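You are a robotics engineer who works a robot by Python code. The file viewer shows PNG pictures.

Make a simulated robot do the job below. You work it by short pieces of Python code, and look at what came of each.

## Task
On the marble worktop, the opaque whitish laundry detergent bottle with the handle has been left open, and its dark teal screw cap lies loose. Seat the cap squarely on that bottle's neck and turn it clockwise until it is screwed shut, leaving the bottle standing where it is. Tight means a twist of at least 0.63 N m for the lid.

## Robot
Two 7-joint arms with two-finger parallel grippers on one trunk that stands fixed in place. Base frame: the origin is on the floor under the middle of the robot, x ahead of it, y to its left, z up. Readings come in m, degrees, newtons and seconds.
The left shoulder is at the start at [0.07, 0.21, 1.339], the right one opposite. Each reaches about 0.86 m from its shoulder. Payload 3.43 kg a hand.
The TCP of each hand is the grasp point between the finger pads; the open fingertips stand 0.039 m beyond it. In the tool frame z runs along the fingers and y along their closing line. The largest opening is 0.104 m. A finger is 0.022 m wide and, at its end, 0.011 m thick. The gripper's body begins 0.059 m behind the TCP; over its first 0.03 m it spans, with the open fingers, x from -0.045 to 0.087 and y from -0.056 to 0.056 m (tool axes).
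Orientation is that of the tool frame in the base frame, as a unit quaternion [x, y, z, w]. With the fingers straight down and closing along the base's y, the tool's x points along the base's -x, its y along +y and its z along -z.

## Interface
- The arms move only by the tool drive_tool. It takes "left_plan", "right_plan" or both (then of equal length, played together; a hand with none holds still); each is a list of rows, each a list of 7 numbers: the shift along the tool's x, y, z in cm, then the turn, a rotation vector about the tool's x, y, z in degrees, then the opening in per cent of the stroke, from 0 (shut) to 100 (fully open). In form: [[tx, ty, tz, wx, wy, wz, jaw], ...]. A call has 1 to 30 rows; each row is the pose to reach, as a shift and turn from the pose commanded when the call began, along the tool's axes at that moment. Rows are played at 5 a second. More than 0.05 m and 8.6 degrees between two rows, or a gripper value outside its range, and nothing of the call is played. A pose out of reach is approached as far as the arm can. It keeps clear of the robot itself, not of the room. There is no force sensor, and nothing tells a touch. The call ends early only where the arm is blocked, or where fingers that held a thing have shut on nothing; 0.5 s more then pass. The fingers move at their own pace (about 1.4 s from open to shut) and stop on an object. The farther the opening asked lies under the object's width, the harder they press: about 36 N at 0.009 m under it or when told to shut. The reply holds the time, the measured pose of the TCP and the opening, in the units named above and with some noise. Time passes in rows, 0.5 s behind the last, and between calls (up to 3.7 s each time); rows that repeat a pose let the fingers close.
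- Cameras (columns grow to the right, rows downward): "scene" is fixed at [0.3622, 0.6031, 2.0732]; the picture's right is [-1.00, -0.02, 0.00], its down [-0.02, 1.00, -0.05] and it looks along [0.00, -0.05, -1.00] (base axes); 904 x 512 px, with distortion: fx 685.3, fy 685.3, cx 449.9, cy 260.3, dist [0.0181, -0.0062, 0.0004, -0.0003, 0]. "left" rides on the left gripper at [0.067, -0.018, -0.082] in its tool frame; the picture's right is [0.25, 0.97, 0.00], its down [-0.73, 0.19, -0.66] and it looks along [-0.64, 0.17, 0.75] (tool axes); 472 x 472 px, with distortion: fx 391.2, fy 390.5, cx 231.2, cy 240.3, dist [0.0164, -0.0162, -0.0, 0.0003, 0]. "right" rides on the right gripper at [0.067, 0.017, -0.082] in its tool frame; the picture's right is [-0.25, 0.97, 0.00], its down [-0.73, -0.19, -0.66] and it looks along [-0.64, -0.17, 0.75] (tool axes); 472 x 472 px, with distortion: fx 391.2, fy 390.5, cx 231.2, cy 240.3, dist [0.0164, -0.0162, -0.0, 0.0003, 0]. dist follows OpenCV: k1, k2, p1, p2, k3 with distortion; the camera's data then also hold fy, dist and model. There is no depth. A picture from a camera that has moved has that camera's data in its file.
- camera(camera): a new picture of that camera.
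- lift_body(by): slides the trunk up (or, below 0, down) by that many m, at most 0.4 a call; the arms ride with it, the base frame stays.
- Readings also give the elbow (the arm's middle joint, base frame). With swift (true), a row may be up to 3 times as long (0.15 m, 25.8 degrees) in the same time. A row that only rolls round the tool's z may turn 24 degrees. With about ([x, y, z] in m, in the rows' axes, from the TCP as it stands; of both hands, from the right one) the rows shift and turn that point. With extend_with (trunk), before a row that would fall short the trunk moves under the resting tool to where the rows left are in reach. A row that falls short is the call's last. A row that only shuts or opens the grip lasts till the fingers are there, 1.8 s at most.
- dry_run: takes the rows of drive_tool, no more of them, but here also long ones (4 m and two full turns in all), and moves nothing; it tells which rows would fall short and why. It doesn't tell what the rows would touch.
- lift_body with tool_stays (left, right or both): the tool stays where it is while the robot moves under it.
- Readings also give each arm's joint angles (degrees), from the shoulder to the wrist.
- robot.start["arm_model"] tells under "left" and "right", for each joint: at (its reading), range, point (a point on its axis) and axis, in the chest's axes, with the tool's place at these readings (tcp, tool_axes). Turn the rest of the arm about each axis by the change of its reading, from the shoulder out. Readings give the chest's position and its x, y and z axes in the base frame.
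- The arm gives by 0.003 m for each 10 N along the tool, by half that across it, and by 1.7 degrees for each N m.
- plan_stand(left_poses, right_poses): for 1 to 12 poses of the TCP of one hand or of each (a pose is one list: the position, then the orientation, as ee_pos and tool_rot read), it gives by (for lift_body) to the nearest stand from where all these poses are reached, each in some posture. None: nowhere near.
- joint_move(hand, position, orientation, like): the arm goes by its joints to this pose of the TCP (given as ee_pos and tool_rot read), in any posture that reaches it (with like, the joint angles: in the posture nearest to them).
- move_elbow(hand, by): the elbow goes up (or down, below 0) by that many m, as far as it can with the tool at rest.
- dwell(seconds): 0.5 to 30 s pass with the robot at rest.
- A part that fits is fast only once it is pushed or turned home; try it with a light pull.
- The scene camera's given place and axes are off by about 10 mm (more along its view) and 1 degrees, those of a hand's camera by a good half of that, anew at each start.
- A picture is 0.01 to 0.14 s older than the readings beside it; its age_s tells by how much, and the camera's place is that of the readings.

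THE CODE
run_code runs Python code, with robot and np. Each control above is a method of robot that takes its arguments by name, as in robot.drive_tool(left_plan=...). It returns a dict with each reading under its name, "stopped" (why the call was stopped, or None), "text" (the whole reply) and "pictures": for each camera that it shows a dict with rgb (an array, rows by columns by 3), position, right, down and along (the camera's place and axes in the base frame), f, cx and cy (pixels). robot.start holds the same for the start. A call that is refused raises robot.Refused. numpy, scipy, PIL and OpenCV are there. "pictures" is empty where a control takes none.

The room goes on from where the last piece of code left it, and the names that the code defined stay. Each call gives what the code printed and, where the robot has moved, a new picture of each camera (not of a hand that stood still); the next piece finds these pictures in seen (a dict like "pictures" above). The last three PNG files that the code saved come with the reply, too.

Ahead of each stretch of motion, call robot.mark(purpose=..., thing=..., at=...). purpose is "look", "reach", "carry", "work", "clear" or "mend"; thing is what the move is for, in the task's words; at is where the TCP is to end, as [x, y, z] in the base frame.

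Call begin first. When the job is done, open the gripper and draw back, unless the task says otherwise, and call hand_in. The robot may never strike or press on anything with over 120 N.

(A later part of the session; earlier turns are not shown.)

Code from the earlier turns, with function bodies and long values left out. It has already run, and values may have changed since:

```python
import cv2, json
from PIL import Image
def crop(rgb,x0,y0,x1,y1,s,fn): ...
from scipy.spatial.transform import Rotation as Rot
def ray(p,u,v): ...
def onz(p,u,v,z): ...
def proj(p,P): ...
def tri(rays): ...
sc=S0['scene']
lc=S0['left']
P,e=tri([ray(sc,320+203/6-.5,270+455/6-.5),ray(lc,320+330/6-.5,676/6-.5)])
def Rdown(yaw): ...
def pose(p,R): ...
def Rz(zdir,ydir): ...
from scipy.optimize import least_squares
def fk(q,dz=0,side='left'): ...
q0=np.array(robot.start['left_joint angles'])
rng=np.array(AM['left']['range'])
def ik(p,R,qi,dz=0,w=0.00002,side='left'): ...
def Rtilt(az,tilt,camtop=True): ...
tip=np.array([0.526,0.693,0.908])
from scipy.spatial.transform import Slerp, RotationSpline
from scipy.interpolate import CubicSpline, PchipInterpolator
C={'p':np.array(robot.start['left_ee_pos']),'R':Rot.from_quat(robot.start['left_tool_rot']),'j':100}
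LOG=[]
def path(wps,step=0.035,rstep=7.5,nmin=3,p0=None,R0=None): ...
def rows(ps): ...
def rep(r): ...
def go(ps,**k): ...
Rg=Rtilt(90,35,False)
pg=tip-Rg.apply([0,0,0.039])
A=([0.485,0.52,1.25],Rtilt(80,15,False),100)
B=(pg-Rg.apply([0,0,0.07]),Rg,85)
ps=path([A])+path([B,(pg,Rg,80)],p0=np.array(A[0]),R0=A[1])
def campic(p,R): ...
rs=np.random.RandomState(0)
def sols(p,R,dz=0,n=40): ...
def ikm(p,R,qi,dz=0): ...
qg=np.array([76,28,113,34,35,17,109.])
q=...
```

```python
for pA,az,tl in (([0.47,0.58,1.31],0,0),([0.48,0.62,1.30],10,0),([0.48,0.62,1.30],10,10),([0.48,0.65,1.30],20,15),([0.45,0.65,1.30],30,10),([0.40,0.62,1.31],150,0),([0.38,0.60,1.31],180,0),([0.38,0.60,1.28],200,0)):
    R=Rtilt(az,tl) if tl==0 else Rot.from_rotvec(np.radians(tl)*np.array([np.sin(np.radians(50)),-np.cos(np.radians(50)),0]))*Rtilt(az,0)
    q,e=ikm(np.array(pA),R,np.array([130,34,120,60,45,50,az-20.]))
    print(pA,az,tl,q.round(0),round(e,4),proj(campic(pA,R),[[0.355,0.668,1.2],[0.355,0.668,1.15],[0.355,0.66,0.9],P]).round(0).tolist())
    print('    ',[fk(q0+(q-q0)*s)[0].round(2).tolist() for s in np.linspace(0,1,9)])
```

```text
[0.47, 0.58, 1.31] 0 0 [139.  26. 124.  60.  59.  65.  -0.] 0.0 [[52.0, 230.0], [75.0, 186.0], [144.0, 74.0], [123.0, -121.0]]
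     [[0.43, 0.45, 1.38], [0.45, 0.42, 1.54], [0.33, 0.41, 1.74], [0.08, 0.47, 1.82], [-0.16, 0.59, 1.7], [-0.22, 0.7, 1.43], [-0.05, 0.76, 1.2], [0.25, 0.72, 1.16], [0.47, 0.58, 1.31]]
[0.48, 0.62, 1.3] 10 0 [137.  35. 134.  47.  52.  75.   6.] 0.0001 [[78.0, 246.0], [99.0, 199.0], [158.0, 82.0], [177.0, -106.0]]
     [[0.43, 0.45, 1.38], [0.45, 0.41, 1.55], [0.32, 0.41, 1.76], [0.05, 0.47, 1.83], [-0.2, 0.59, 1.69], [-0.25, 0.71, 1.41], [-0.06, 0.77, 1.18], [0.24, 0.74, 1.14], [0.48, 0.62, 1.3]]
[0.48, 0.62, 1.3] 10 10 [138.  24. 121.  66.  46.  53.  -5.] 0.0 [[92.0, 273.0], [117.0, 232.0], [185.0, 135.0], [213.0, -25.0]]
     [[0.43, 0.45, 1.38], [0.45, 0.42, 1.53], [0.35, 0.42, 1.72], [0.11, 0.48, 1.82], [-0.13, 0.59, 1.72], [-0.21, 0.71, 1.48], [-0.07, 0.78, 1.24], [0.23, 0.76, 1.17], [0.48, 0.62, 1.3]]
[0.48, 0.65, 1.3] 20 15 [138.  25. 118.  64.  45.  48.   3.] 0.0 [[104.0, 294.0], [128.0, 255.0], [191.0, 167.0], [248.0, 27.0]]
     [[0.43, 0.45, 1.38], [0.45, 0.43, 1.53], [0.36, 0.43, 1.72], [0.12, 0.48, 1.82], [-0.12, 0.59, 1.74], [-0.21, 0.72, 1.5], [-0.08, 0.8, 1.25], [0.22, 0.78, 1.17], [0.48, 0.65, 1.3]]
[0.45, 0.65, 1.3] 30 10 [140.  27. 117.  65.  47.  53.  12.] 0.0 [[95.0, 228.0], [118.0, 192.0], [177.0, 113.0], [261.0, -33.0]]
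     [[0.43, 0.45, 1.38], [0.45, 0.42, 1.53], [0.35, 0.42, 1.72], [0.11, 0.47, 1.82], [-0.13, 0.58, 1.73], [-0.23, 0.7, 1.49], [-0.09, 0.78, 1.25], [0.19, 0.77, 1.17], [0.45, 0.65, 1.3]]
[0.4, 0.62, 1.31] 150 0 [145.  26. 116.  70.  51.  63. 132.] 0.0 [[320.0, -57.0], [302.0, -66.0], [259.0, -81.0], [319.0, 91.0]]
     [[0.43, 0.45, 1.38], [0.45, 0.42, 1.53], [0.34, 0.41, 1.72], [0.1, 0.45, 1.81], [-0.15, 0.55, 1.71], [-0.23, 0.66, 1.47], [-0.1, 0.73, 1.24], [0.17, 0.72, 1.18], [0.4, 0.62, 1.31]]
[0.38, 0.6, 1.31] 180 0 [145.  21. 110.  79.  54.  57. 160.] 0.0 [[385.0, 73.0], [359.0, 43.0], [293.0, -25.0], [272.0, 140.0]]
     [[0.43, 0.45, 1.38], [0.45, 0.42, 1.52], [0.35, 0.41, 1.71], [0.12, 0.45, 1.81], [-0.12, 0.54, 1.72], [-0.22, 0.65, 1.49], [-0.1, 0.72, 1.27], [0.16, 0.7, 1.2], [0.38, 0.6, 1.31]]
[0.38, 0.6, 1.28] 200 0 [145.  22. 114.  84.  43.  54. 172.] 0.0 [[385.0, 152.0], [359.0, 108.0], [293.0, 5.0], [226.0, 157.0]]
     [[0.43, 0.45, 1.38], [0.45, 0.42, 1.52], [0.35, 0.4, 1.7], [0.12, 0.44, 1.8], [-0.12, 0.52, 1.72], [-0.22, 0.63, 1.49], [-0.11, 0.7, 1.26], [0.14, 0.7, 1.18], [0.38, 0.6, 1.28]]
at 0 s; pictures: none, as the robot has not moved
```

```python
for az,tilt in ((70,12),(70,15),(80,15),(80,18),(90,18)):
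    for dz in (-.25,-.28,-.31,-.34):
        R=Rtilt(az,tilt);p=tip-R.apply([0,0,.039]);q,e=ikm(p,R,np.array([-60,140,-40,30,30,60,70.]),dz)
        q2,e2=ik(p,R,q,dz);q3,e3=ik(p-R.apply([0,0,.07]),R,q,dz)
        print(az,tilt,dz,q2.round(0),round(e2,4),fk(q2,dz)[2][[3,4]].round(3).tolist(),q3.round(0),round(e3,4))
for az,tilt in ((70,12),(70,15),(80,15),(80,18),(90,18)):
  R=Rtilt(az,tilt);p=tip-R.apply([0,0,.039])+[0,0,0.29]
  ps=path([(p-R.apply([0,0,.07]),R,80)])+[(p-R.apply([0,0,.035]),R,80),(p,R,80),(p+[.007,.007,0],R,80),(p+[.014,.014,0],R,80)]
  print(az,tilt,len(ps),robot.dry_run(left_plan=rows(ps))['text'])
```

```text
70 12 -0.25 [-55. 141. -19.  47. -19.  57.  11.] 0.0 [[0.309, 0.44, 1.219], [0.474, 0.585, 1.168]] [-48. 145. -23.  49. -21.  63.   9.] 0.0
70 12 -0.28 [-53. 142. -23.  46. -15.  61.  13.] 0.0 [[0.307, 0.435, 1.201], [0.471, 0.585, 1.164]] [-47. 146. -27.  46. -17.  68.  12.] 0.0
70 12 -0.31 [-58. 139. -43.  28.  47.  69.  64.] 0.0 [[0.3, 0.456, 1.145], [0.437, 0.634, 1.162]] [-51. 141. -41.  27.  44.  78.  62.] 0.0
70 12 -0.34 [-56. 139. -39.  26.  41.  75.  59.] 0.0 [[0.296, 0.456, 1.124], [0.436, 0.629, 1.153]] [-50. 141. -36.  23.  35.  85.  55.] 0.0
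70 15 -0.25 [-53. 140. -11.  50. -33.  50.   1.] 0.0 [[0.304, 0.442, 1.224], [0.481, 0.571, 1.171]] [-45. 144. -15.  52. -37.  54.  -2.] 0.0
70 15 -0.28 [-51. 142. -14.  48. -32.  54.   0.] 0.0 [[0.304, 0.435, 1.206], [0.48, 0.569, 1.166]] [-45. 146. -18.  49. -35.  60.  -2.] 0.0
70 15 -0.31 [-60. 140. -53.  26.  60.  60.  77.] 0.0 [[0.303, 0.454, 1.142], [0.436, 0.634, 1.171]] [-51. 143. -51.  27.  59.  70.  76.] 0.0
70 15 -0.34 [-56. 140. -48.  25.  55.  68.  72.] 0.0 [[0.297, 0.455, 1.124], [0.432, 0.631, 1.16]] [-49. 142. -44.  25.  51.  78.  69.] 0.0
80 15 -0.25 [-56. 142. -15.  48. -28.  53.  14.] 0.0 [[0.316, 0.433, 1.22], [0.488, 0.567, 1.167]] [-48. 146. -19.  50. -32.  59.  13.] 0.0
80 15 -0.28 [-57. 147. -47.  45.  32.  57.  62.] 0.0 [[0.323, 0.421, 1.196], [0.453, 0.603, 1.17]] [-53. 147. -53.  37.  51.  64.  78.] 0.0
80 15 -0.31 [-60. 141. -49.  26.  55.  65.  83.] 0.0 [[0.307, 0.452, 1.14], [0.445, 0.628, 1.167]] [-53. 143. -47.  26.  53.  75.  81.] 0.0
80 15 -0.34 [-57. 141. -45.  25.  49.  72.  77.] 0.0 [[0.302, 0.45, 1.123], [0.443, 0.623, 1.157]] [-50. 143. -42.  24.  44.  82.  74.] 0.0
80 18 -0.25 [-66. 147. -61.  38.  56.  46.  83.] 0.0045 [[0.336, 0.425, 1.191], [0.458, 0.614, 1.185]] [-63. 147. -76.  26.  78.  42. 103.] 0.0
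80 18 -0.28 [-64. 147. -65.  34.  62.  46.  88.] 0.0 [[0.331, 0.426, 1.17], [0.456, 0.612, 1.184]] [-57. 147. -66.  29.  71.  54.  96.] 0.0
80 18 -0.31 [-62. 143. -61.  26.  65.  55.  92.] 0.0 [[0.315, 0.443, 1.143], [0.45, 0.62, 1.176]] [-53. 146. -58.  28.  65.  65.  91.] 0.0
80 18 -0.34 [-58. 142. -54.  24.  60.  65.  88.] 0.0 [[0.306, 0.447, 1.122], [0.444, 0.62, 1.165]] [-50. 145. -50.  25.  58.  75.  86.] 0.0
90 18 -0.25 [-66. 147. -56.  37.  50.  52.  89.] 0.0024 [[0.337, 0.424, 1.189], [0.467, 0.608, 1.18]] [-61. 147. -62.  29.  67.  57. 104.] 0.0
90 18 -0.28 [-66. 143. -57.  26.  61.  57. 100.] 0.0 [[0.323, 0.442, 1.155], [0.463, 0.617, 1.177]] [-57. 146. -56.  28.  62.  66. 100.] 0.0
90 18 -0.31 [-62. 142. -53.  24.  57.  65.  96.] 0.0 [[0.316, 0.445, 1.137], [0.458, 0.617, 1.168]] [-54. 145. -50.  26.  55.  74.  95.] 0.0
90 18 -0.34 [-59. 142. -49.  24.  52.  71.  91.] 0.0 [[0.311, 0.443, 1.12], [0.454, 0.613, 1.158]] [-52. 145. -45.  24.  47.  81.  87.] 0.0
70 12 24 left hand would fall short: row 6, 7, 8, 11, 12, 13, 14, 15, 16 (row 6: joint 2, 5 at its end (1 is at the shoulder); short by 0.007 m and 3.0 degrees; another posture of the arm reaches the last pose; with extend_with the robot looks for a place from which the rows are in reach)
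70 15 24 left hand would fall short: row 5, 6, 7 (row 5: joint 2, 5 at its end (1 is at the shoulder); short by 0.012 m and 5.0 degrees; another posture of the arm reaches the last pose; with extend_with the robot looks for a place from which the rows are in reach)
80 15 23 left hand would fall short: row 3, 4, 5, 6, 7, 8, 9, 10, 11, 12, 13, 14, 15, 16, 17, 18 (row 3: joint 2, 5 at its end (1 is at the shoulder); short by 0.005 m and 2.0 degrees; another posture of the arm reaches the last pose; with extend_with the robot looks for a place from which the rows are in reach)
80 18 23 left hand would fall short: row 3, 4, 5, 6, 7, 8, 9, 10, 11 (row 3: joint 2, 5 at its end (1 is at the shoulder); short by 0.01 m and 4.0 degrees; another posture of the arm reaches the last pose; with extend_with the robot looks for a place from which the rows are in reach)
90 18 21 left hand would fall short: row 2, 3, 4, 5, 6, 7, 8, 9, 10, 11, 12, 13, 14, 15, 16, 17, 18 (row 2: joint 2, 5 at its end (1 is at the shoulder); short by 0.01 m and 4.0 degrees; another posture of the arm reaches the last pose; with extend_with the robot looks for a place from which the rows are in reach)
at 0 s; pictures: scene
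```

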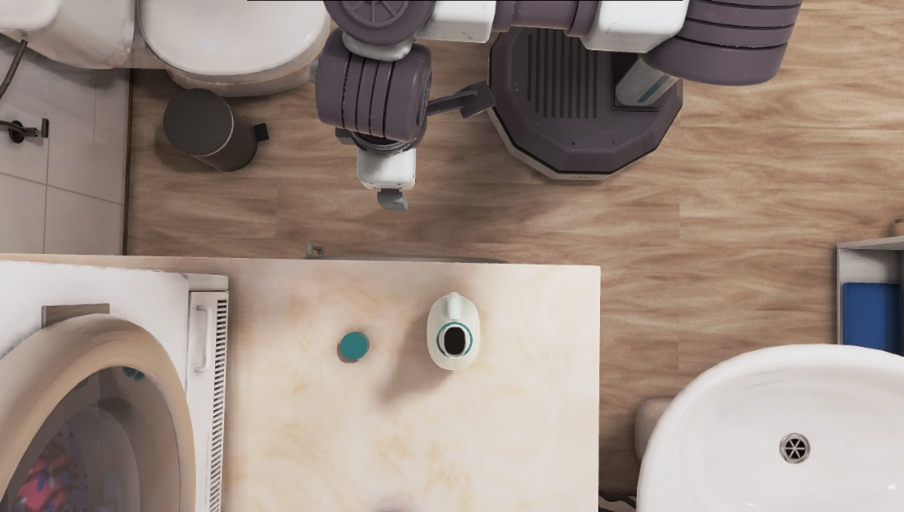

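```python
for az in (50,70,90):
  for tilt in (0,3,5,7,10):
    for dz in (-.22,-.28):
        R=Rtilt(az,tilt);p=tip-R.apply([0,0,.039]);q,e=ik(p,R,np.array([-53,140,-20,40,-15,60,az-57.]),dz,w=5e-6)
        print(az,tilt,dz,q.round(0),round(e,4),fk(q,dz)[2][[3,4]].round(3).tolist())
for az,tilt in ((60,3),(60,5),(70,7),(70,10),(90,10)):
  R=Rtilt(az,tilt);p=tip-R.apply([0,0,.039])+[0,0,0.26]
  ps=path([([0.455,0.57,1.33],Rtilt((180+az)/2,0),90),(p-R.apply([0,0,.07]),R,80)])+[(p-R.apply([0,0,.035]),R,80),(p,R,80),(p+[.007,.007,0],R,80),(p+[.014,.014,0],R,80),(p+[.021,.021,0],R,80)]
  print(az,tilt,len(ps),robot.dry_run(left_plan=rows(ps))['text'])
```

```text
50 0 -0.22 [-66. 136. -17.  31.   2.  73.   4.] 0.0133 [[0.309, 0.464, 1.193], [0.461, 0.628, 1.167]]
50 0 -0.28 [-66. 136. -17.  20.   2.  84.   5.] 0.011 [[0.309, 0.464, 1.133], [0.462, 0.628, 1.15]]
50 3 -0.22 [-66. 136. -18.  32.   1.  71.   4.] 0.0046 [[0.31, 0.463, 1.193], [0.462, 0.627, 1.166]]
50 3 -0.28 [-66. 136. -18.  20.   2.  83.   5.] 0.0022 [[0.309, 0.464, 1.133], [0.463, 0.628, 1.15]]
50 5 -0.22 [-66. 136. -14.  33. -10.  69.  -5.] 0.0 [[0.313, 0.46, 1.195], [0.471, 0.617, 1.166]]
50 5 -0.28 [-62. 138. -18.  27. -10.  78.  -5.] 0.0 [[0.311, 0.456, 1.152], [0.469, 0.616, 1.155]]
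50 7 -0.22 [-62. 137. -15.  39. -12.  64.  -6.] 0.0 [[0.309, 0.458, 1.213], [0.467, 0.612, 1.17]]
50 7 -0.28 [-58. 139. -19.  35. -12.  71.  -7.] 0.0 [[0.306, 0.451, 1.173], [0.467, 0.609, 1.16]]
50 10 -0.22 [-57. 137. -16.  47. -13.  56.  -7.] 0.0 [[0.302, 0.456, 1.233], [0.461, 0.604, 1.174]]
50 10 -0.28 [-53. 140. -20.  43. -15.  63.  -8.] 0.0 [[0.298, 0.447, 1.196], [0.461, 0.6, 1.165]]
70 0 -0.22 [-66. 136. -17.  31.   2.  73.  24.] 0.0133 [[0.309, 0.464, 1.193], [0.461, 0.628, 1.167]]
70 0 -0.28 [-66. 136. -17.  20.   2.  84.  25.] 0.011 [[0.309, 0.464, 1.133], [0.462, 0.628, 1.15]]
70 3 -0.22 [-66. 136. -19.  32.   1.  71.  25.] 0.0057 [[0.312, 0.461, 1.195], [0.465, 0.624, 1.166]]
70 3 -0.28 [-66. 136. -19.  21.   2.  83.  25.] 0.003 [[0.311, 0.462, 1.134], [0.465, 0.625, 1.151]]
70 5 -0.22 [-66. 137. -19.  33.   1.  70.  25.] 0.0006 [[0.314, 0.458, 1.196], [0.467, 0.621, 1.166]]
70 5 -0.28 [-64. 138. -18.  25.  -9.  79.  16.] 0.0 [[0.316, 0.453, 1.146], [0.475, 0.612, 1.153]]
70 7 -0.22 [-64. 138. -16.  37. -12.  65.  14.] 0.0 [[0.316, 0.452, 1.207], [0.476, 0.606, 1.168]]
70 7 -0.28 [-60. 140. -20.  33. -12.  73.  14.] 0.0 [[0.314, 0.447, 1.167], [0.475, 0.603, 1.158]]
70 10 -0.22 [-60. 139. -17.  44. -14.  58.  14.] 0.0 [[0.314, 0.447, 1.227], [0.474, 0.595, 1.171]]
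70 10 -0.28 [-55. 141. -21.  41. -15.  66.  12.] 0.0 [[0.31, 0.439, 1.189], [0.473, 0.592, 1.162]]
90 0 -0.22 [-66. 136. -17.  31.   2.  73.  44.] 0.0133 [[0.309, 0.464, 1.193], [0.461, 0.628, 1.167]]
90 0 -0.28 [-66. 136. -17.  20.   2.  84.  45.] 0.0109 [[0.309, 0.464, 1.133], [0.462, 0.628, 1.15]]
90 3 -0.22 [-66. 137. -19.  32.   1.  71.  45.] 0.0076 [[0.313, 0.459, 1.195], [0.467, 0.621, 1.167]]
90 3 -0.28 [-66. 137. -19.  21.   2.  83.  45.] 0.0048 [[0.313, 0.46, 1.135], [0.468, 0.623, 1.151]]
90 5 -0.22 [-66. 138. -21.  33.   1.  70.  45.] 0.004 [[0.317, 0.455, 1.197], [0.471, 0.617, 1.166]]
90 5 -0.28 [-66. 138. -21.  22.   2.  82.  46.] 0.0008 [[0.315, 0.457, 1.136], [0.471, 0.619, 1.151]]
90 7 -0.22 [-66. 139. -22.  34.   1.  69.  46.] 0.0005 [[0.32, 0.451, 1.199], [0.475, 0.611, 1.166]]
90 7 -0.28 [-64. 140. -21.  27. -10.  78.  36.] 0.0 [[0.321, 0.446, 1.151], [0.483, 0.602, 1.153]]
90 10 -0.22 [-64. 141. -18.  39. -14.  63.  34.] 0.0 [[0.326, 0.441, 1.211], [0.488, 0.591, 1.167]]
90 10 -0.28 [-60. 142. -23.  35. -14.  71.  34.] 0.0 [[0.322, 0.435, 1.172], [0.486, 0.589, 1.157]]
60 3 27 left hand would fall short: row 22, 25, 26, 27 (row 22: joint 1 at its end (1 is at the shoulder); short by 0.004 m and 1.0 degrees; no clear posture reaches the last pose from here; it does with the tool turned by [26.0, -15.0, 0.0] degrees about the base axes; with extend_with the robot looks for a place from which the rows are in reach)
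60 5 27 left hand would fall short: row 26, 27 (row 26: joint 1 at its end (1 is at the shoulder); short by 0.013 m and 0.0 degrees; no clear posture reaches the last pose from here; it does with the tool turned by [26.0, -15.0, 0.0] degrees about the base axes; with extend_with the robot looks for a place from which the rows are in reach)
70 7 25 left hand would fall short: row 24, 25 (row 24: joint 1 at its end (1 is at the shoulder); short by 0.008 m and 0.0 degrees; no clear posture reaches the last pose from here; it does with the tool turned by [28.0, -10.0, 0.0] degrees about the base axes; with extend_with the robot looks for a place from which the rows are in reach)
70 10 25 left hand would fall short: row 25 (row 25: joint 1 at its end (1 is at the shoulder); short by 0.007 m and 0.0 degrees; another posture of the arm reaches the last pose; with extend_with the robot looks for a place from which the rows are in reach)
90 10 22 left hand would fall short: row 21, 22 (row 21: joint 1 at its end (1 is at the shoulder); short by 0.007 m and 0.0 degrees; no clear posture reaches the last pose from here; it does with the tool turned by [30.0, 0.0, 0.0] degrees about the base axes; with extend_with the robot looks for a place from which the rows are in reach)
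at 0 s; pictures: scene
```

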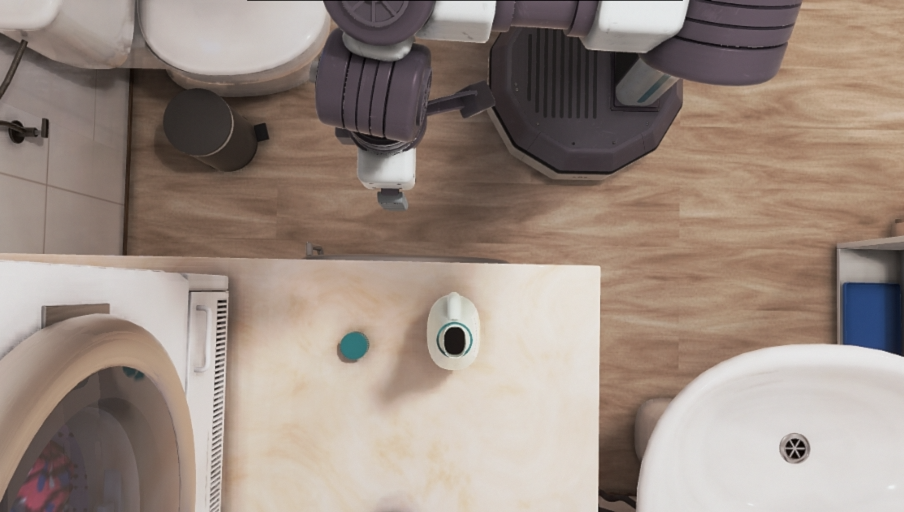

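```python
Rg=Rtilt(75,9);p=tip-Rg.apply([0,0,.039])+[0,0,0.26]
pA=p-Rg.apply([0,0,.07])
ps=path([([0.455,0.57,1.33],Rtilt(127,0),92),(pA,Rg,80)])
t=robot.dry_run(left_plan=rows(ps))['text'];print(t)
if 'fall short' not in t or 'no row' in t.lower():
    robot.mark(purpose='reach',thing='dark teal screw cap',at=[float(x) for x in pA])
    r=go(ps)
```

```text
every row is in reach
t 4.7 stopped None pos [0.5225 0.6765 1.2745] err mm [ 0.9 -0.  -1.2] rot err [-0.23  0.14  0.1 ] w 0.0829 q [-53.4, 143.9, -19.8, 35.8, -30.3, 73.4, 4.8] elbow [0.3126, 0.4258, 1.4829] chest [0.0041, 0.0027, 1.3385]
at 5 s; pictures: scene, left
```

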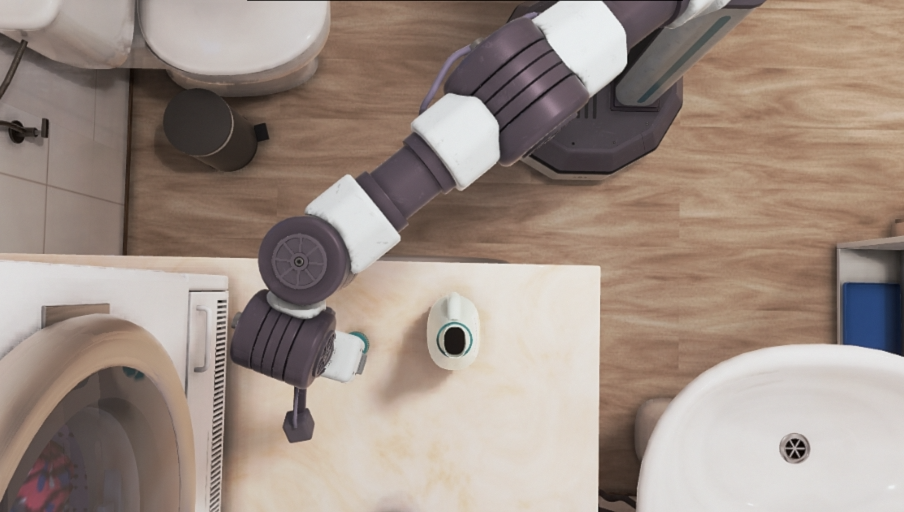

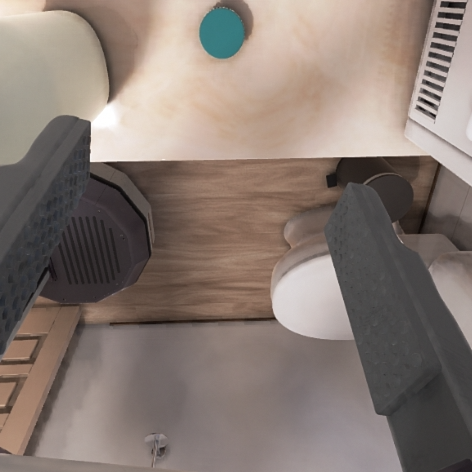

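```python
S1=dict(seen)
l1=S1['left']
crop(l1['rgb'],180,0,270,80,10,'a.png')
print(tri([ray(l1,221.5,33.5),ray(lc,320+330/6-.5,676/6-.5)]))
print(tri([ray(l1,221.5,33.5),ray(lc,320+330/6-.5,676/6-.5),ray(sc,320+203/6-.5,270+455/6-.5)]))
```

```text
(array([0.52900669, 0.69501209, 0.92195482]), [np.float64(0.004252269511719698), np.float64(0.004252269511719906)])
(array([0.52666802, 0.69504547, 0.92189061]), [np.float64(0.002441192847923303), np.float64(0.0063891489362117035), np.float64(0.004569100263157499)])
at 5 s; pictures: a.png
```

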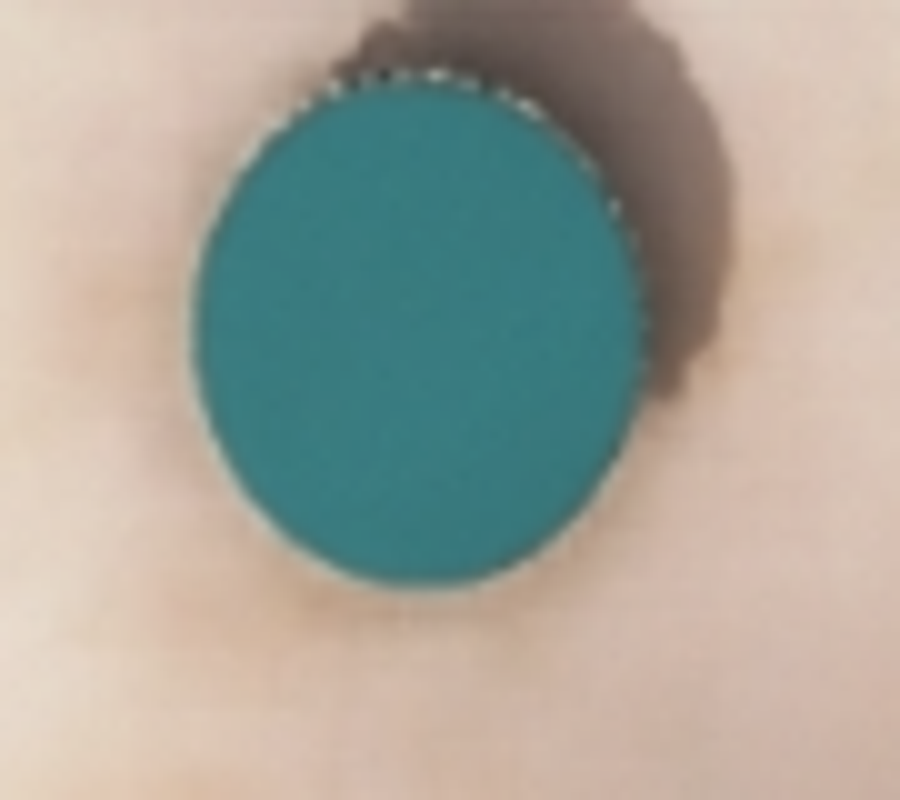

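```python
robot.mark(purpose='reach',thing='dark teal screw cap',at=[float(x) for x in C['p']+[0,0,-0.26]])
r=robot.lift_body(by=-0.26);C['p']=C['p']+[0,0,-0.26];rep(r);R2=r
```

```text
t 8.4 stopped None pos [0.5215 0.6753 1.0159] err mm [-0.1 -1.2  0.2] rot err [-0.24  0.13  0.26] w 0.0829 q [-53.4, 144.0, -20.0, 35.9, -29.8, 73.4, 5.3] elbow [0.31, 0.4262, 1.2232] chest [0.0045, 0.0032, 1.079]
at 8 s; pictures: scene, right, left
```

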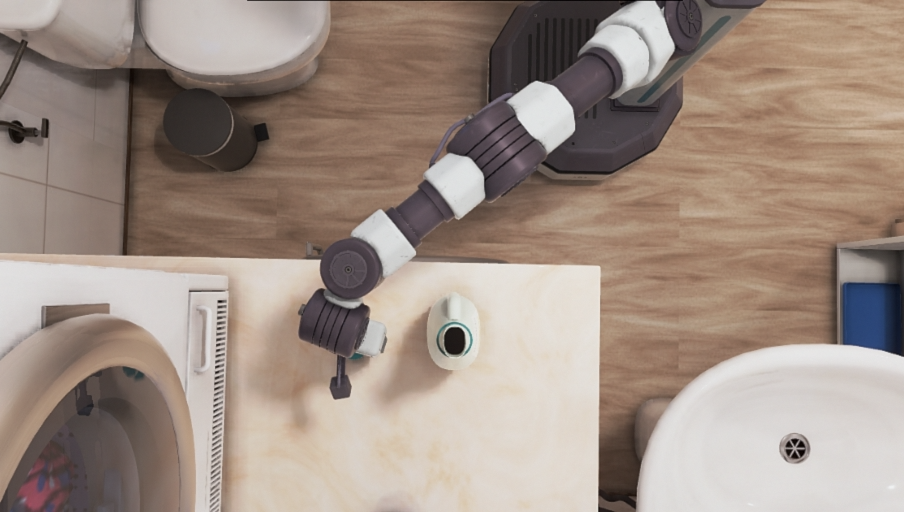

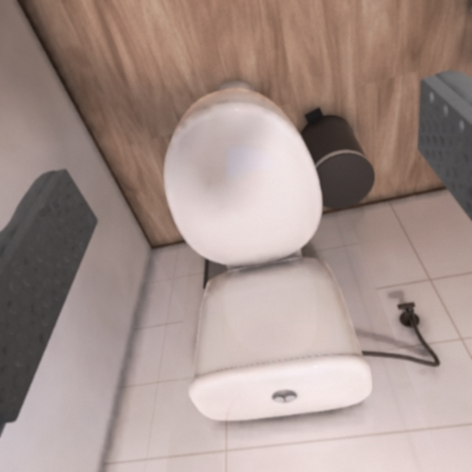

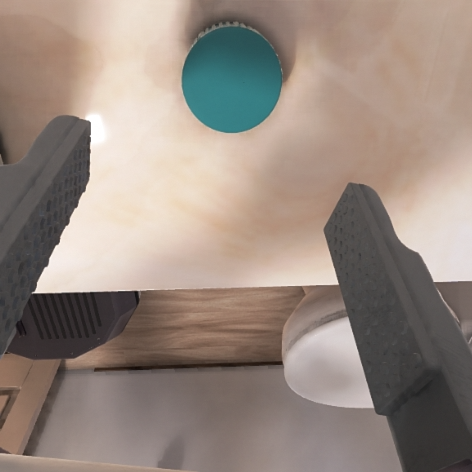

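```python
S2=dict(seen);l2=S2['left']
crop(l2['rgb'],170,10,300,145,7,'a.png')
def overlay(p,pts,box,s,fn,cols=None):
    x0,y0,x1,y1=box
    im=np.array(Image.fromarray(np.asarray(p['rgb'])[y0:y1,x0:x1].astype(np.uint8)).resize(((x1-x0)*s,(y1-y0)*s),Image.BICUBIC))
    for k,uv in enumerate(pts):
        for u,v in uv: cv2.circle(im,(int((u-x0+.5)*s),int((v-y0+.5)*s)),2,[(255,0,0),(0,255,0),(0,0,255),(255,255,0),(255,0,255)][k%5],-1)
    Image.fromarray(im).save(fn)
pe=np.array(R2['left_ee_pos']);Re=Rot.from_quat(R2['left_tool_rot'])
w=0.0829
fp=[[x,s*w/2,z] for s in (1,-1) for x in (-.011,0,.011) for z in (0.039,0.02,0,-0.02)]
overlay(l2,[proj(l2,pe+Re.apply(fp))],(0,80,472,472),3,'b.png')
```

```text
at 8 s; pictures: a.png, b.png
```

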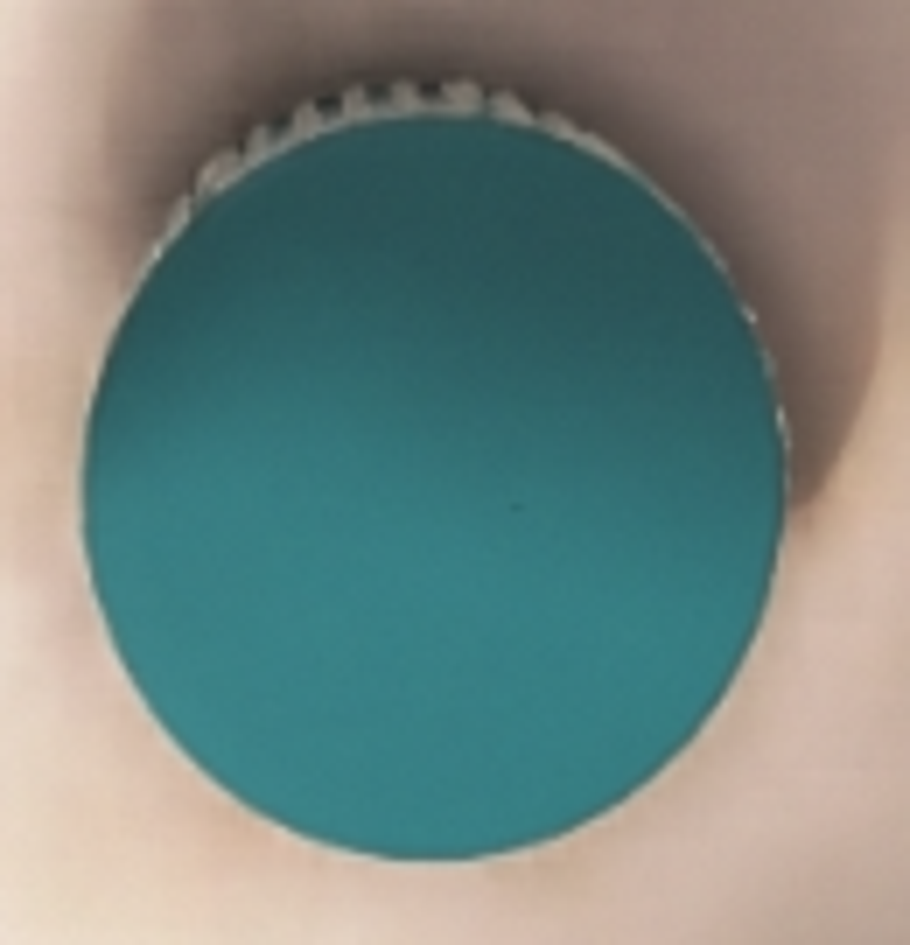

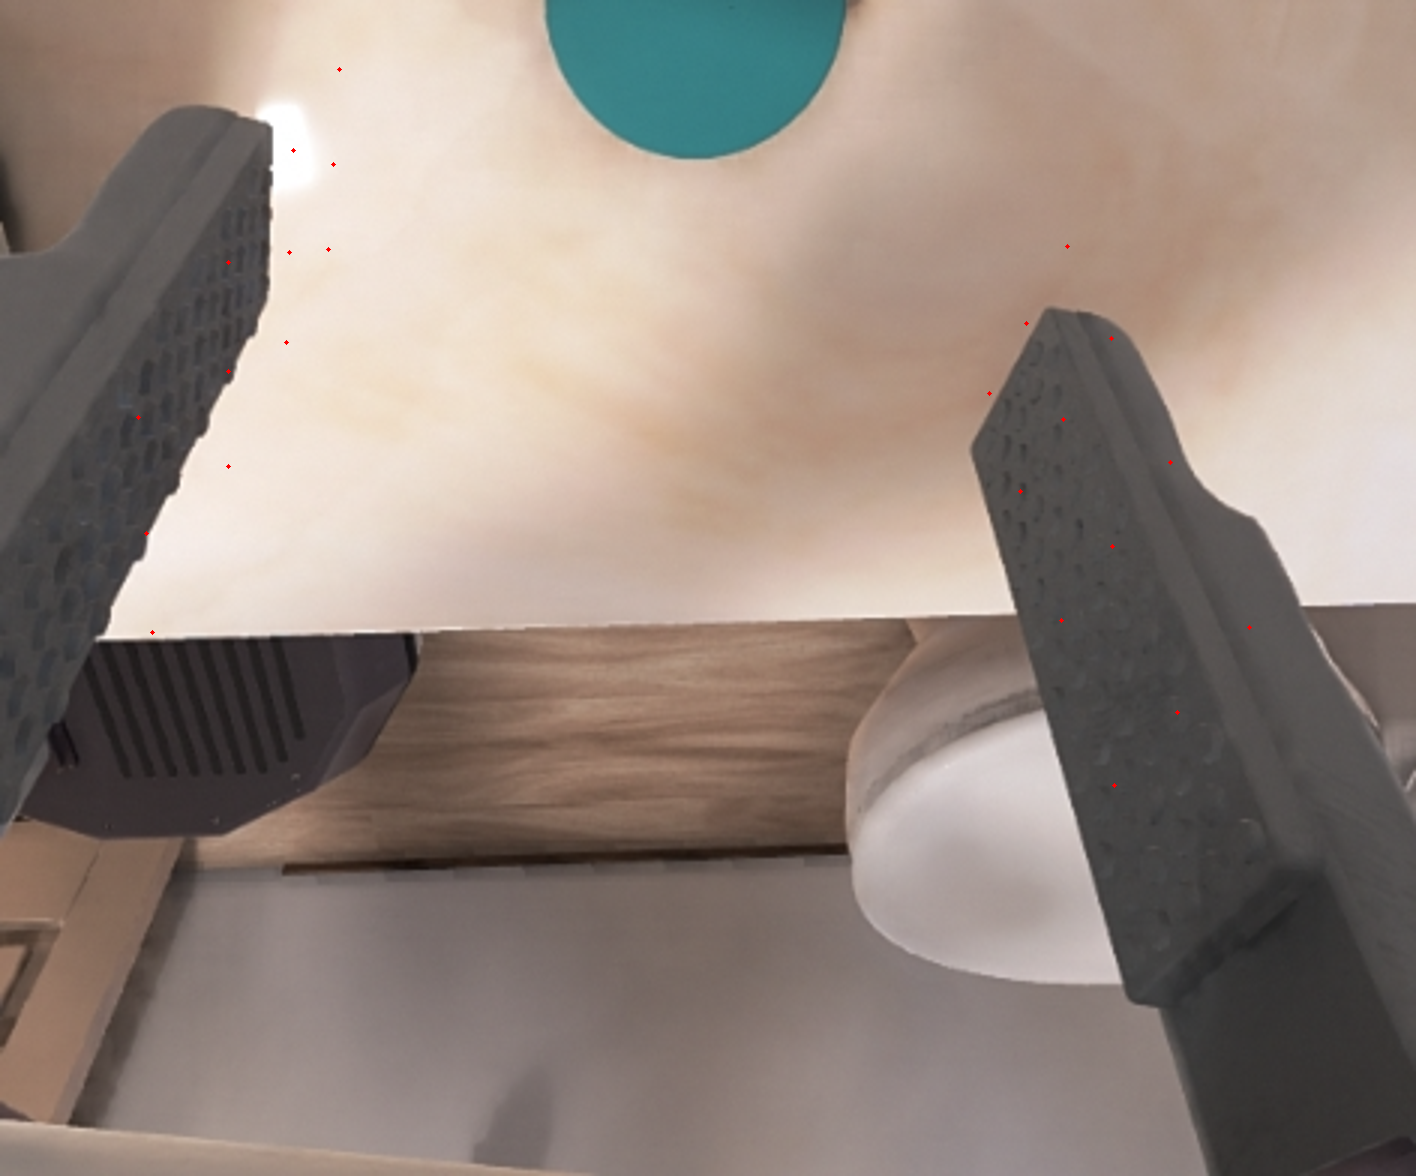

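```python
def tile(items,s,fn):
    ims=[]
    for p,(x0,y0,x1,y1) in items:
        im=np.array(Image.fromarray(np.asarray(p['rgb'])[y0:y1,x0:x1].astype(np.uint8)).resize(((x1-x0)*s,(y1-y0)*s),Image.BICUBIC))
        im=(255*(im/255.)**0.7).astype(np.uint8)
        ims.append(im)
    Image.fromarray(np.concatenate(ims,1)).save(fn)
tile([(lc,(0,90,80,200)),(lc,(330,170,410,280))],8,'a.png')
tile([(l2,(30,100,110,210)),(l2,(310,170,390,280))],8,'b.png')
sift=cv2.SIFT_create(contrastThreshold=0.01)
def feats(p):
    g=cv2.cvtColor(np.asarray(p['rgb']).astype(np.uint8),cv2.COLOR_RGB2GRAY)
    return sift.detectAndCompute(g,None)
def match(a,b,thr=0.02):
    ka,da=feats(a);kb,db=feats(b);out=[]
    for m,n in cv2.BFMatcher().knnMatch(da,db,k=2):
        if m.distance<0.75*n.distance:
            ua=np.array(ka[m.queryIdx].pt)-.25;ub=np.array(kb[m.trainIdx].pt)-.25
            if np.linalg.norm(ua-ub)<3: continue
            ra,rb=ray(a,*ua),ray(b,*ub);X,e=tri([ra,rb]);d=(X-ra[0])@ra[1]
            if d>0.05 and e[0]/d<thr and X[2]>-0.3: out.append((ua,ub,X))
    return out
for a,b in ((l1,l2),(lc,l1),(lc,l2)):
    m=match(a,b);print(len(m),[(x[0].round().tolist(),x[2].round(2).tolist()) for x in m])
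```

```text
35 [([35.0, 341.0], [-0.23, -0.44, 0.23]), ([46.0, 343.0], [-0.21, -0.49, 0.2]), ([51.0, 383.0], [-0.32, -0.88, 0.1]), ([69.0, 315.0], [-0.12, -0.42, 0.11]), ([70.0, 282.0], [-0.01, -0.12, 0.27]), ([71.0, 276.0], [0.0, -0.09, 0.28]), ([71.0, 276.0], [0.0, -0.09, 0.28]), ([72.0, 332.0], [-0.19, -0.61, 0.02]), ([84.0, 162.0], [0.31, 0.5, 0.77]), ([89.0, 281.0], [0.07, -0.14, 0.25]), ([91.0, 279.0], [0.07, -0.14, 0.24]), ([97.0, 262.0], [0.13, 0.05, 0.38]), ([97.0, 325.0], [-0.06, -0.58, 0.01]), ([107.0, 277.0], [0.13, -0.06, 0.33]), ([113.0, 278.0], [0.14, -0.11, 0.27]), ([118.0, 271.0], [0.17, -0.07, 0.28]), ([118.0, 271.0], [0.17, -0.07, 0.28]), ([137.0, 326.0], [0.12, -0.57, 0.04]), ([141.0, 311.0], [0.16, -0.49, 0.03]), ([148.0, 283.0], [0.2, -0.32, 0.04]), ([166.0, 195.0], [0.46, 0.51, 0.9]), ([174.0, 212.0], [0.44, 0.42, 0.78]), ([181.0, 290.0], [0.34, -0.36, 0.05]), ([190.0, 272.0], [0.39, -0.27, 0.04]), ([219.0, 281.0], [0.51, -0.33, 0.03]), ([237.0, 263.0], [0.58, -0.24, 0.03]), ([239.0, 267.0], [0.59, -0.26, 0.03]), ([245.0, 263.0], [0.62, -0.24, 0.03]), ([252.0, 267.0], [0.65, -0.25, 0.04]), ([252.0, 316.0], [0.65, -0.53, 0.04]), ([290.0, 268.0], [0.72, 0.03, 0.43]), ([323.0, 254.0], [0.81, 0.07, 0.42]), ([326.0, 247.0], [0.83, 0.07, 0.39]), ([327.0, 238.0], [0.84, 0.07, 0.34]), ([353.0, 310.0], [1.03, -0.35, 0.22])]
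20 [([41.0, 59.0], [0.77, 0.05, 0.42]), ([70.0, 169.0], [1.34, 0.01, 0.05]), ([70.0, 12.0], [0.75, 0.01, 0.03]), ([71.0, 7.0], [0.74, 0.01, 0.03]), ([77.0, 194.0], [1.34, 0.08, 0.2]), ([79.0, 47.0], [0.85, 0.04, 0.04]), ([82.0, 34.0], [0.81, 0.05, 0.03]), ([83.0, 9.0], [0.73, 0.05, 0.04]), ([91.0, 43.0], [0.83, 0.08, 0.03]), ([98.0, 31.0], [0.79, 0.1, 0.03]), ([99.0, 41.0], [0.82, 0.1, 0.03]), ([105.0, 51.0], [0.84, 0.12, 0.04]), ([106.0, 35.0], [0.79, 0.12, 0.03]), ([111.0, 47.0], [0.83, 0.14, 0.03]), ([120.0, 85.0], [0.95, 0.18, 0.02]), ([121.0, 17.0], [0.73, 0.17, 0.03]), ([152.0, 68.0], [0.6, 0.37, 0.82]), ([203.0, 30.0], [0.45, 0.44, 1.05]), ([205.0, 22.0], [0.45, 0.44, 1.05]), ([351.0, 100.0], [0.53, 0.66, 0.9])]
0 []
at 8 s; pictures: a.png, b.png
```

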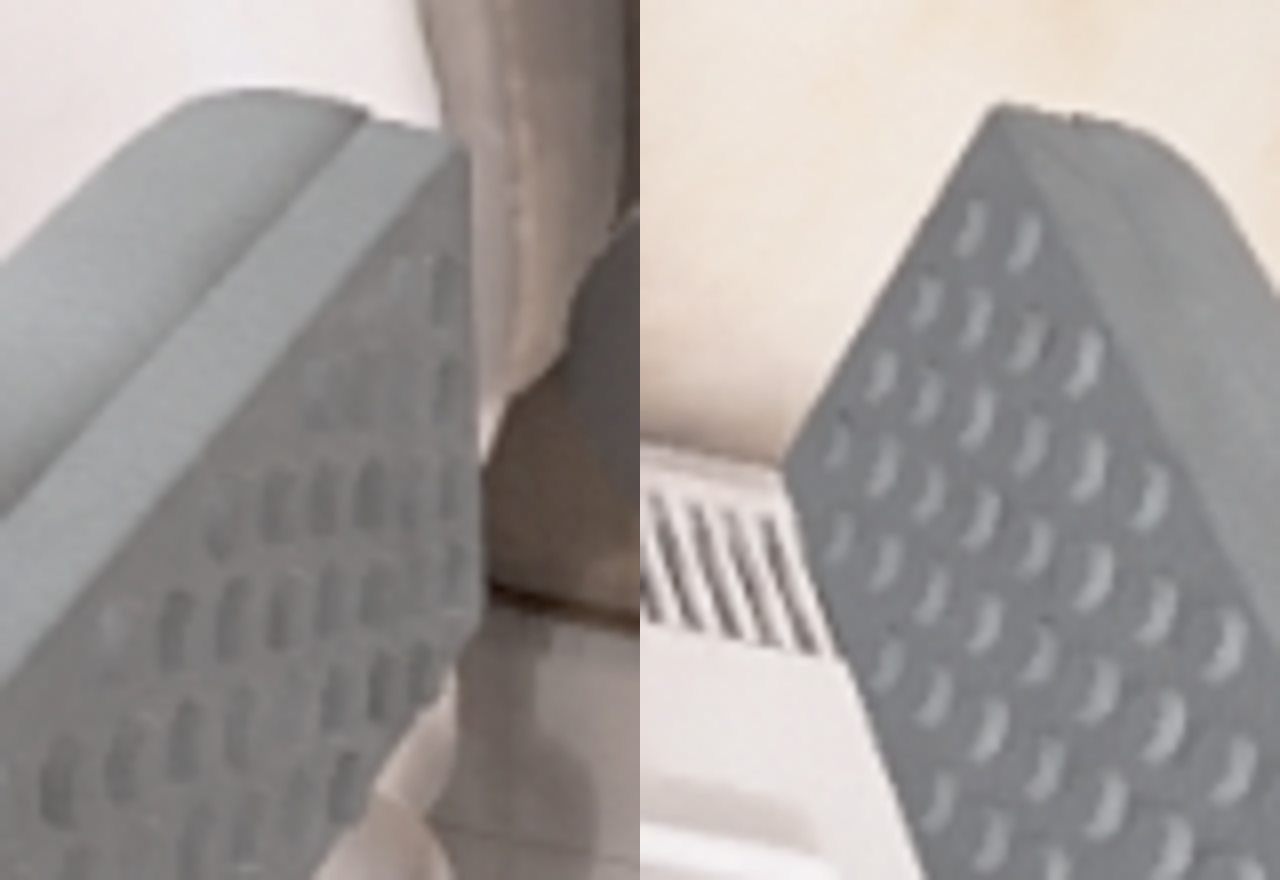

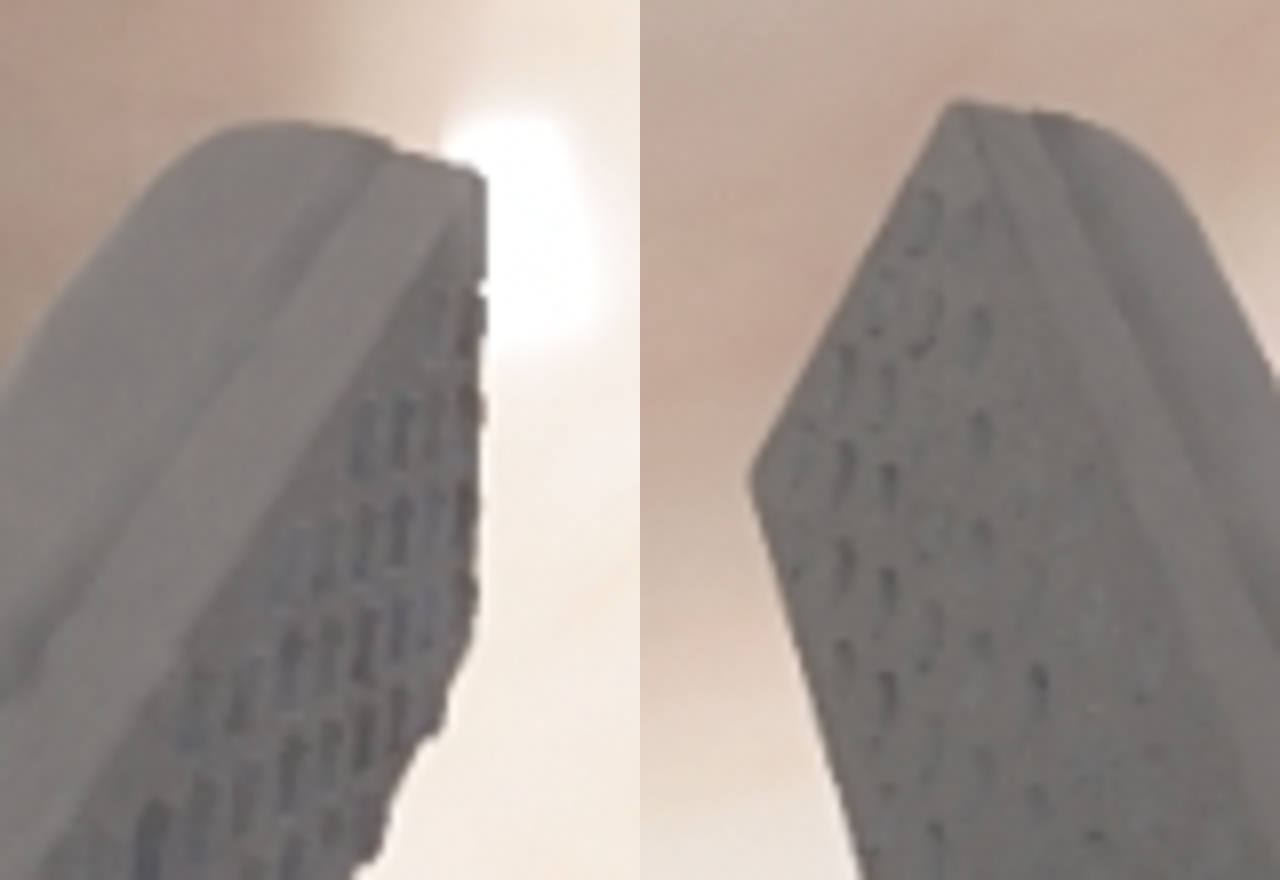

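```python
from scipy.ndimage import map_coordinates, gaussian_filter
def camR(p):
    M=np.stack([p['right'],p['down'],p['along']],1);return Rot.from_matrix(M)
# nominal camera in tool frame
Rct=Rot.from_quat(robot.start['left_tool_rot']).inv()*camR(lc)
pct=Rot.from_quat(robot.start['left_tool_rot']).inv().apply(lc['position']-np.array(robot.start['left_ee_pos']))
print(pct,Rct.as_matrix().T.round(4))
def mk(pos,R,base=None):
    d=dict(lc if base is None else base);M=R.as_matrix();d.update(position=np.array(pos),right=M[:,0],down=M[:,1],along=M[:,2]);return d
def cor(p,m,n=np.zeros(6)):
    R=camR(p);return mk(p['position']+R.apply(m[:3])+n[:3],Rot.from_rotvec(n[3:])*R*Rot.from_rotvec(m[3:6]),p)
toolcam=mk(pct,Rct)
def rays(p,uv):
    K=np.array([[p['f'],0,p['cx']],[0,p['fy'],p['cy']],[0,0,1]])
    xy=cv2.undistortPoints(np.array(uv,float).reshape(-1,1,2),K,np.array(p['dist'],float))[:,0]
    d=xy[:,:1]*p['right']+xy[:,1:]*p['down']+p['along'];return d/np.linalg.norm(d,axis=1)[:,None]
def onzs(p,uv,z):
    d=rays(p,uv);return p['position']+d*((z-p['position'][2])/d[:,2])[:,None]
def tealedge(p,c,r0,r1,angs):
    a=np.asarray(p['rgb']).astype(float);g=gaussian_filter(a[...,0],0.5);out=[]
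    for t in np.radians(angs):
        rr=np.arange(r0,r1,0.1);u=c[0]+rr*np.cos(t);v=c[1]+rr*np.sin(t)
        s=map_coordinates(g,[v,u],order=3);i=np.argmax(np.gradient(s));out.append((u[i],v[i]))
    return np.array(out)
E2=tealedge(l2,(231.5,79),46,57,np.arange(20,200,10))
E2=np.r_[E2,[[170+435/7-.5,10+114/7-.5],[170+600/7-.5,10+157/7-.5],[170+270/7-.5,10+160/7-.5],[170+780/7-.5,10+440/7-.5]]]
E1=tealedge(l1,(221.5,33),19,29,np.r_[np.arange(20,240,15),270,300,330])
E0=tealedge(lc,(374.5,112),11,20,np.arange(-30,120,12))
E0=np.r_[E0,np.array([[350,584],[300,595],[260,630],[234,690]])/6+[319.5,-.5]]
B0=np.array([[320,538],[270,549],[225,590],[206,640]])/6+[319.5,-.5] # bottom rim
F0=np.array([[470,141],[483,625],[640+0,0],[0,0]],float)
F0=np.array([[470/8,90+141/8],[483/8,90+622/8],[330+(997-640)/8,170+98/8],[330+(779-640)/8,170+468/8]])-.5
F2=np.array([[30+487/8,100+172/8],[30+474/8,100+640/8],[310+(953-640)/8,170+96/8],[310+(748-640)/8,170+478/8]])-.5
def edgepts(p,line,n=10,h=5):
    (u0,v0),(u1,v1)=line;g=gaussian_filter(np.asarray(p['rgb']).astype(float).mean(2),.5)
    d=np.array([u1-u0,v1-v0],float);nn=np.array([-d[1],d[0]])/np.linalg.norm(d);out=[]
    for s in np.linspace(0,1,n):
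        rr=np.arange(-h,h,.1);u=u0+s*d[0]+rr*nn[0];v=v0+s*d[1]+rr*nn[1]
        i=np.argmax(np.abs(np.gradient(map_coordinates(g,[v,u],order=3))));out.append((u[i],v[i]))
    return np.array(out)
W1=edgepts(l1,((100,162),(400,155)));W2=edgepts(l2,((45,293),(290,286)))
M12=[m for m in match(l1,l2) if m[2][2]<0.45];M01=[m for m in match(lc,l1) if m[2][2]<0.1]
def epi(a,b,M):
    da=rays(a,[m[0] for m in M]);db=rays(b,[m[1] for m in M]);t=b['position']-a['position']
    n=np.cross(t,da);n/=np.linalg.norm(n,axis=1)[:,None];return (n*db).sum(1)*391
def circ(p,E,c,r):
    X=onzs(p,E,c[2]);return (np.linalg.norm(X[:,:2]-c[:2],axis=1)-r)/np.linalg.norm(X-p['position'],axis=1)*p['f']
def fing(m,F,w,z,hw):
    return (proj(cor(toolcam,m),[[hw,-w/2,z],[-hw,-w/2,z],[hw,w/2,z],[-hw,w/2,z]])-F).ravel()
def res(x):
    m=x[:6];c=x[6:9];r=x[9];zt,ye,sl=x[10:13];hw,dw,z0,z2=x[13:17];N=x[17:35].reshape(3,6)
    a,b,d=[cor(p,m,n) for p,n in zip((lc,l1,l2),N)]
    o=[m[:3]/.006,m[3:]/np.radians(.6),N[:,:3].ravel()/.0006,N[:,3:].ravel()/np.radians(.12),[(hw-.011)/.001,dw/.001,(z0-.039)/.001,(z2-.039)/.01]]
    o+=[circ(a,E0,c,r)/.7,circ(b,E1,c,r)/.7,circ(d,E2,c,r)/.7,circ(a,B0,np.r_[c[:2],zt],r+.0007)/.7]
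    for p,W in ((b,W1),(d,W2)):
        X=onzs(p,W,zt);o.append((X[:,1]-ye-sl*(X[:,0]-.5))/.001)
    o+=[epi(b,d,M12)/.7,epi(a,b,M01)/.7,fing(m,F0,.104+dw,z0,hw)/.7,fing(m,F2,.083+dw,z2,hw)/.7]
    return np.concatenate(o)
x0=np.r_[np.zeros(6),.527,.695,.922,.023,.9,.555,0,.011,0,.039,.039,np.zeros(18)]
s=least_squares(res,x0,loss='soft_l1',f_scale=2,x_scale=1e-3)
sd=np.sqrt(np.diag(np.linalg.inv(s.jac.T@s.jac)))
np.set_printoptions(suppress=True,linewidth=160)
print(s.x[:17].round(4));print(sd[:17].round(4));print(s.fun.round(1));XC=s.x;MC=s.x[:6]
```

```text
[ 0.0689399  -0.0179601  -0.08010228] [[ 2.519e-01  9.678e-01 -9.000e-04]
 [-7.295e-01  1.893e-01 -6.573e-01]
 [-6.359e-01  1.662e-01  7.536e-01]]
[ 0.0041 -0.0009  0.0032  0.0097 -0.0009 -0.0002  0.5295  0.6973  0.912   0.023   0.8821  0.5527 -0.0025  0.0106  0.0009  0.039   0.0351]
[0.0004 0.0008 0.0015 0.0032 0.0024 0.0016 0.0006 0.0009 0.0025 0.0002 0.0025 0.0014 0.0035 0.0001 0.0009 0.001  0.001 ]
[  0.7  -0.1   0.5   0.9  -0.1  -0.   -0.2  -0.2   0.1   0.    0.2  -0.6   0.2  -0.    0.4  -0.3   0.4  -0.1  -2.7  -0.2  -0.6   2.6   0.1   0.8  -0.4   0.9
   0.   -0.4  -0.3  -0.3  -0.4  -0.1  -0.5  -0.6  -0.4  -0.4  -0.5  -0.4  -0.6  -0.2  -0.2  -0.5   0.   -0.5  -0.5   0.2  -0.4  -0.3  -0.2  -0.1  -0.1  -0.2
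  -0.3  -0.2  -0.    0.1   0.1   0.3  -0.1   0.3  -0.3  -0.2  -0.7   0.5   0.3   0.2   0.2   0.3   0.3   0.   -0.   -0.2   0.3   0.1  -0.   -0.    0.1   0.1
   0.5   0.1   0.3   0.3   0.5  -0.    0.1  -1.1  -0.9  -1.3  -1.3  -0.4  -0.2  -0.5  -0.4  -0.7  -0.5  -0.1   0.2  -0.3  -0.3   0.    0.   -0.1   0.    0.3
   0.5   0.6   0.4   0.6   0.9   0.2   0.5  -0.3  -5.5   0.7   0.4   0.4   0.3 -16.8 -16.2  17.3  -2.6   8.3   0.    0.2   0.2  -0.   -3.8  -0.2   1.4  -0.3
  -0.8  -0.4  -1.   -0.6  -1.1  -1.5   0.4  10.6   9.6   8.4   5.3  -0.6   0.1  -0.    0.4   0.6   0.6  -0.3   0.   -0.4   0.2  -0.1  -0.4   0.2  -0.   -0.1
  -0.1   0.   -0.4  -0.3   0.2   0.2   0.2   0.1  -0.2   0.2   0.6  -0.2  -0.1   0.1  -0.1]
at 8 s; pictures: none, as the robot has not moved
```

```python
N=XC[17:35].reshape(3,6)
a,b,d=[cor(p,MC,n) for p,n in zip((lc,l1,l2),N)]
M12=[m for m,e in zip(M12,epi(b,d,M12)) if abs(e)<0.8 and m[2][2]<0.3];M01=[m for m,e in zip(M01,epi(a,b,M01)) if abs(e)<1]
s=least_squares(res,XC,loss='soft_l1',f_scale=2,x_scale=1e-3)
print(s.x[:17].round(4),s.fun[:28].round(1))
def floorz(x):
    N=x[17:35].reshape(3,6);a,b,d=[cor(p,x[:6],n) for p,n in zip((lc,l1,l2),N)]
    return np.array([tri([ray(b,*m[0]),ray(d,*m[1])])[0][2] for m in M12 if m[2][2]<.06]),np.array([tri([ray(a,*m[0]),ray(b,*m[1])])[0][2] for m in M01])
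print([f.round(3) for f in floorz(s.x)])
s2=least_squares(lambda x:np.r_[res(x),floorz(x)[0]/.012,floorz(x)[1]/.006],s.x,loss='soft_l1',f_scale=2,x_scale=1e-3)
print(s2.x[:17].round(4),s2.fun[:28].round(1));print([f.round(3) for f in floorz(s2.x)])
for p in (l1,l2): print(np.degrees((camR(p)*Rct.inv()*Rg.inv()).as_rotvec()).round(2),p['position'])
cams=[robot.camera(camera='left') for i in range(6)]
print(cams[0].keys())
for c in cams:
    p=c['pictures']['left'];print(np.degrees((camR(p)*Rct.inv()*Rg.inv()).as_rotvec()).round(2),p['position'],c.get('left_ee_pos'),c.get('left_tool_rot'),c.get('t'))
```

```text
[ 0.0038 -0.0016  0.0028  0.0038  0.0014 -0.0005  0.5296  0.6971  0.9162  0.0226  0.8867  0.5538 -0.0008  0.0107  0.0012  0.039   0.0352] [ 0.6 -0.3  0.5  0.4  0.1 -0.  -0.3 -0.3 -0.1 -0.1 -0.4 -0.4  0.3  0.7  0.5 -0.5  0.9 -0.1 -0.7 -0.1  0.1  0.1 -0.2  0.1 -0.3  1.2  0.  -0.4]
[array([-0.004,  0.018,  0.014,  0.016,  0.011,  0.007,  0.007,  0.007,  0.015]), array([ 0.022, -0.   , -0.002,  0.002,  0.   ,  0.007, -0.001, -0.001, -0.001,  0.001, -0.002, -0.005, -0.014,  0.   ])]
[ 0.0039 -0.0016  0.0026  0.0037  0.0008 -0.0009  0.5295  0.6971  0.9163  0.0226  0.8867  0.5536  0.0003  0.0107  0.0013  0.039   0.0352] [ 0.7 -0.3  0.4  0.4  0.1 -0.1 -0.5 -0.2 -0.1  0.2 -0.2 -0.4  0.3  0.4  0.5 -0.1  1.  -0.5 -1.   0.   0.5  0.3 -0.1  0.5 -0.3  1.3  0.  -0.4]
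[array([-0.013,  0.009,  0.005,  0.007,  0.001, -0.002, -0.003, -0.003,  0.006]), array([ 0.018,  0.   , -0.001,  0.001,  0.   ,  0.007, -0.002, -0.001, -0.001,  0.001, -0.002, -0.005, -0.015,  0.001])]
[-0.18  0.16  0.19] [0.5186 0.7339 1.3661]
[-0.25  0.08  0.25] [0.5179 0.7317 1.1069]
dict_keys(['stopped', 'text', 'taken', 'pictures'])
[-0.25  0.08  0.25] [0.5179 0.7317 1.1069] None None None
[-0.25  0.08  0.25] [0.5179 0.7317 1.1069] None None None
[-0.25  0.08  0.25] [0.5179 0.7317 1.1069] None None None
[-0.25  0.08  0.25] [0.5179 0.7317 1.1069] None None None
[-0.25  0.08  0.25] [0.5179 0.7317 1.1069] None None None
[-0.25  0.08  0.25] [0.5179 0.7317 1.1069] None None None
at 8 s; pictures: none, as the robot has not moved
```

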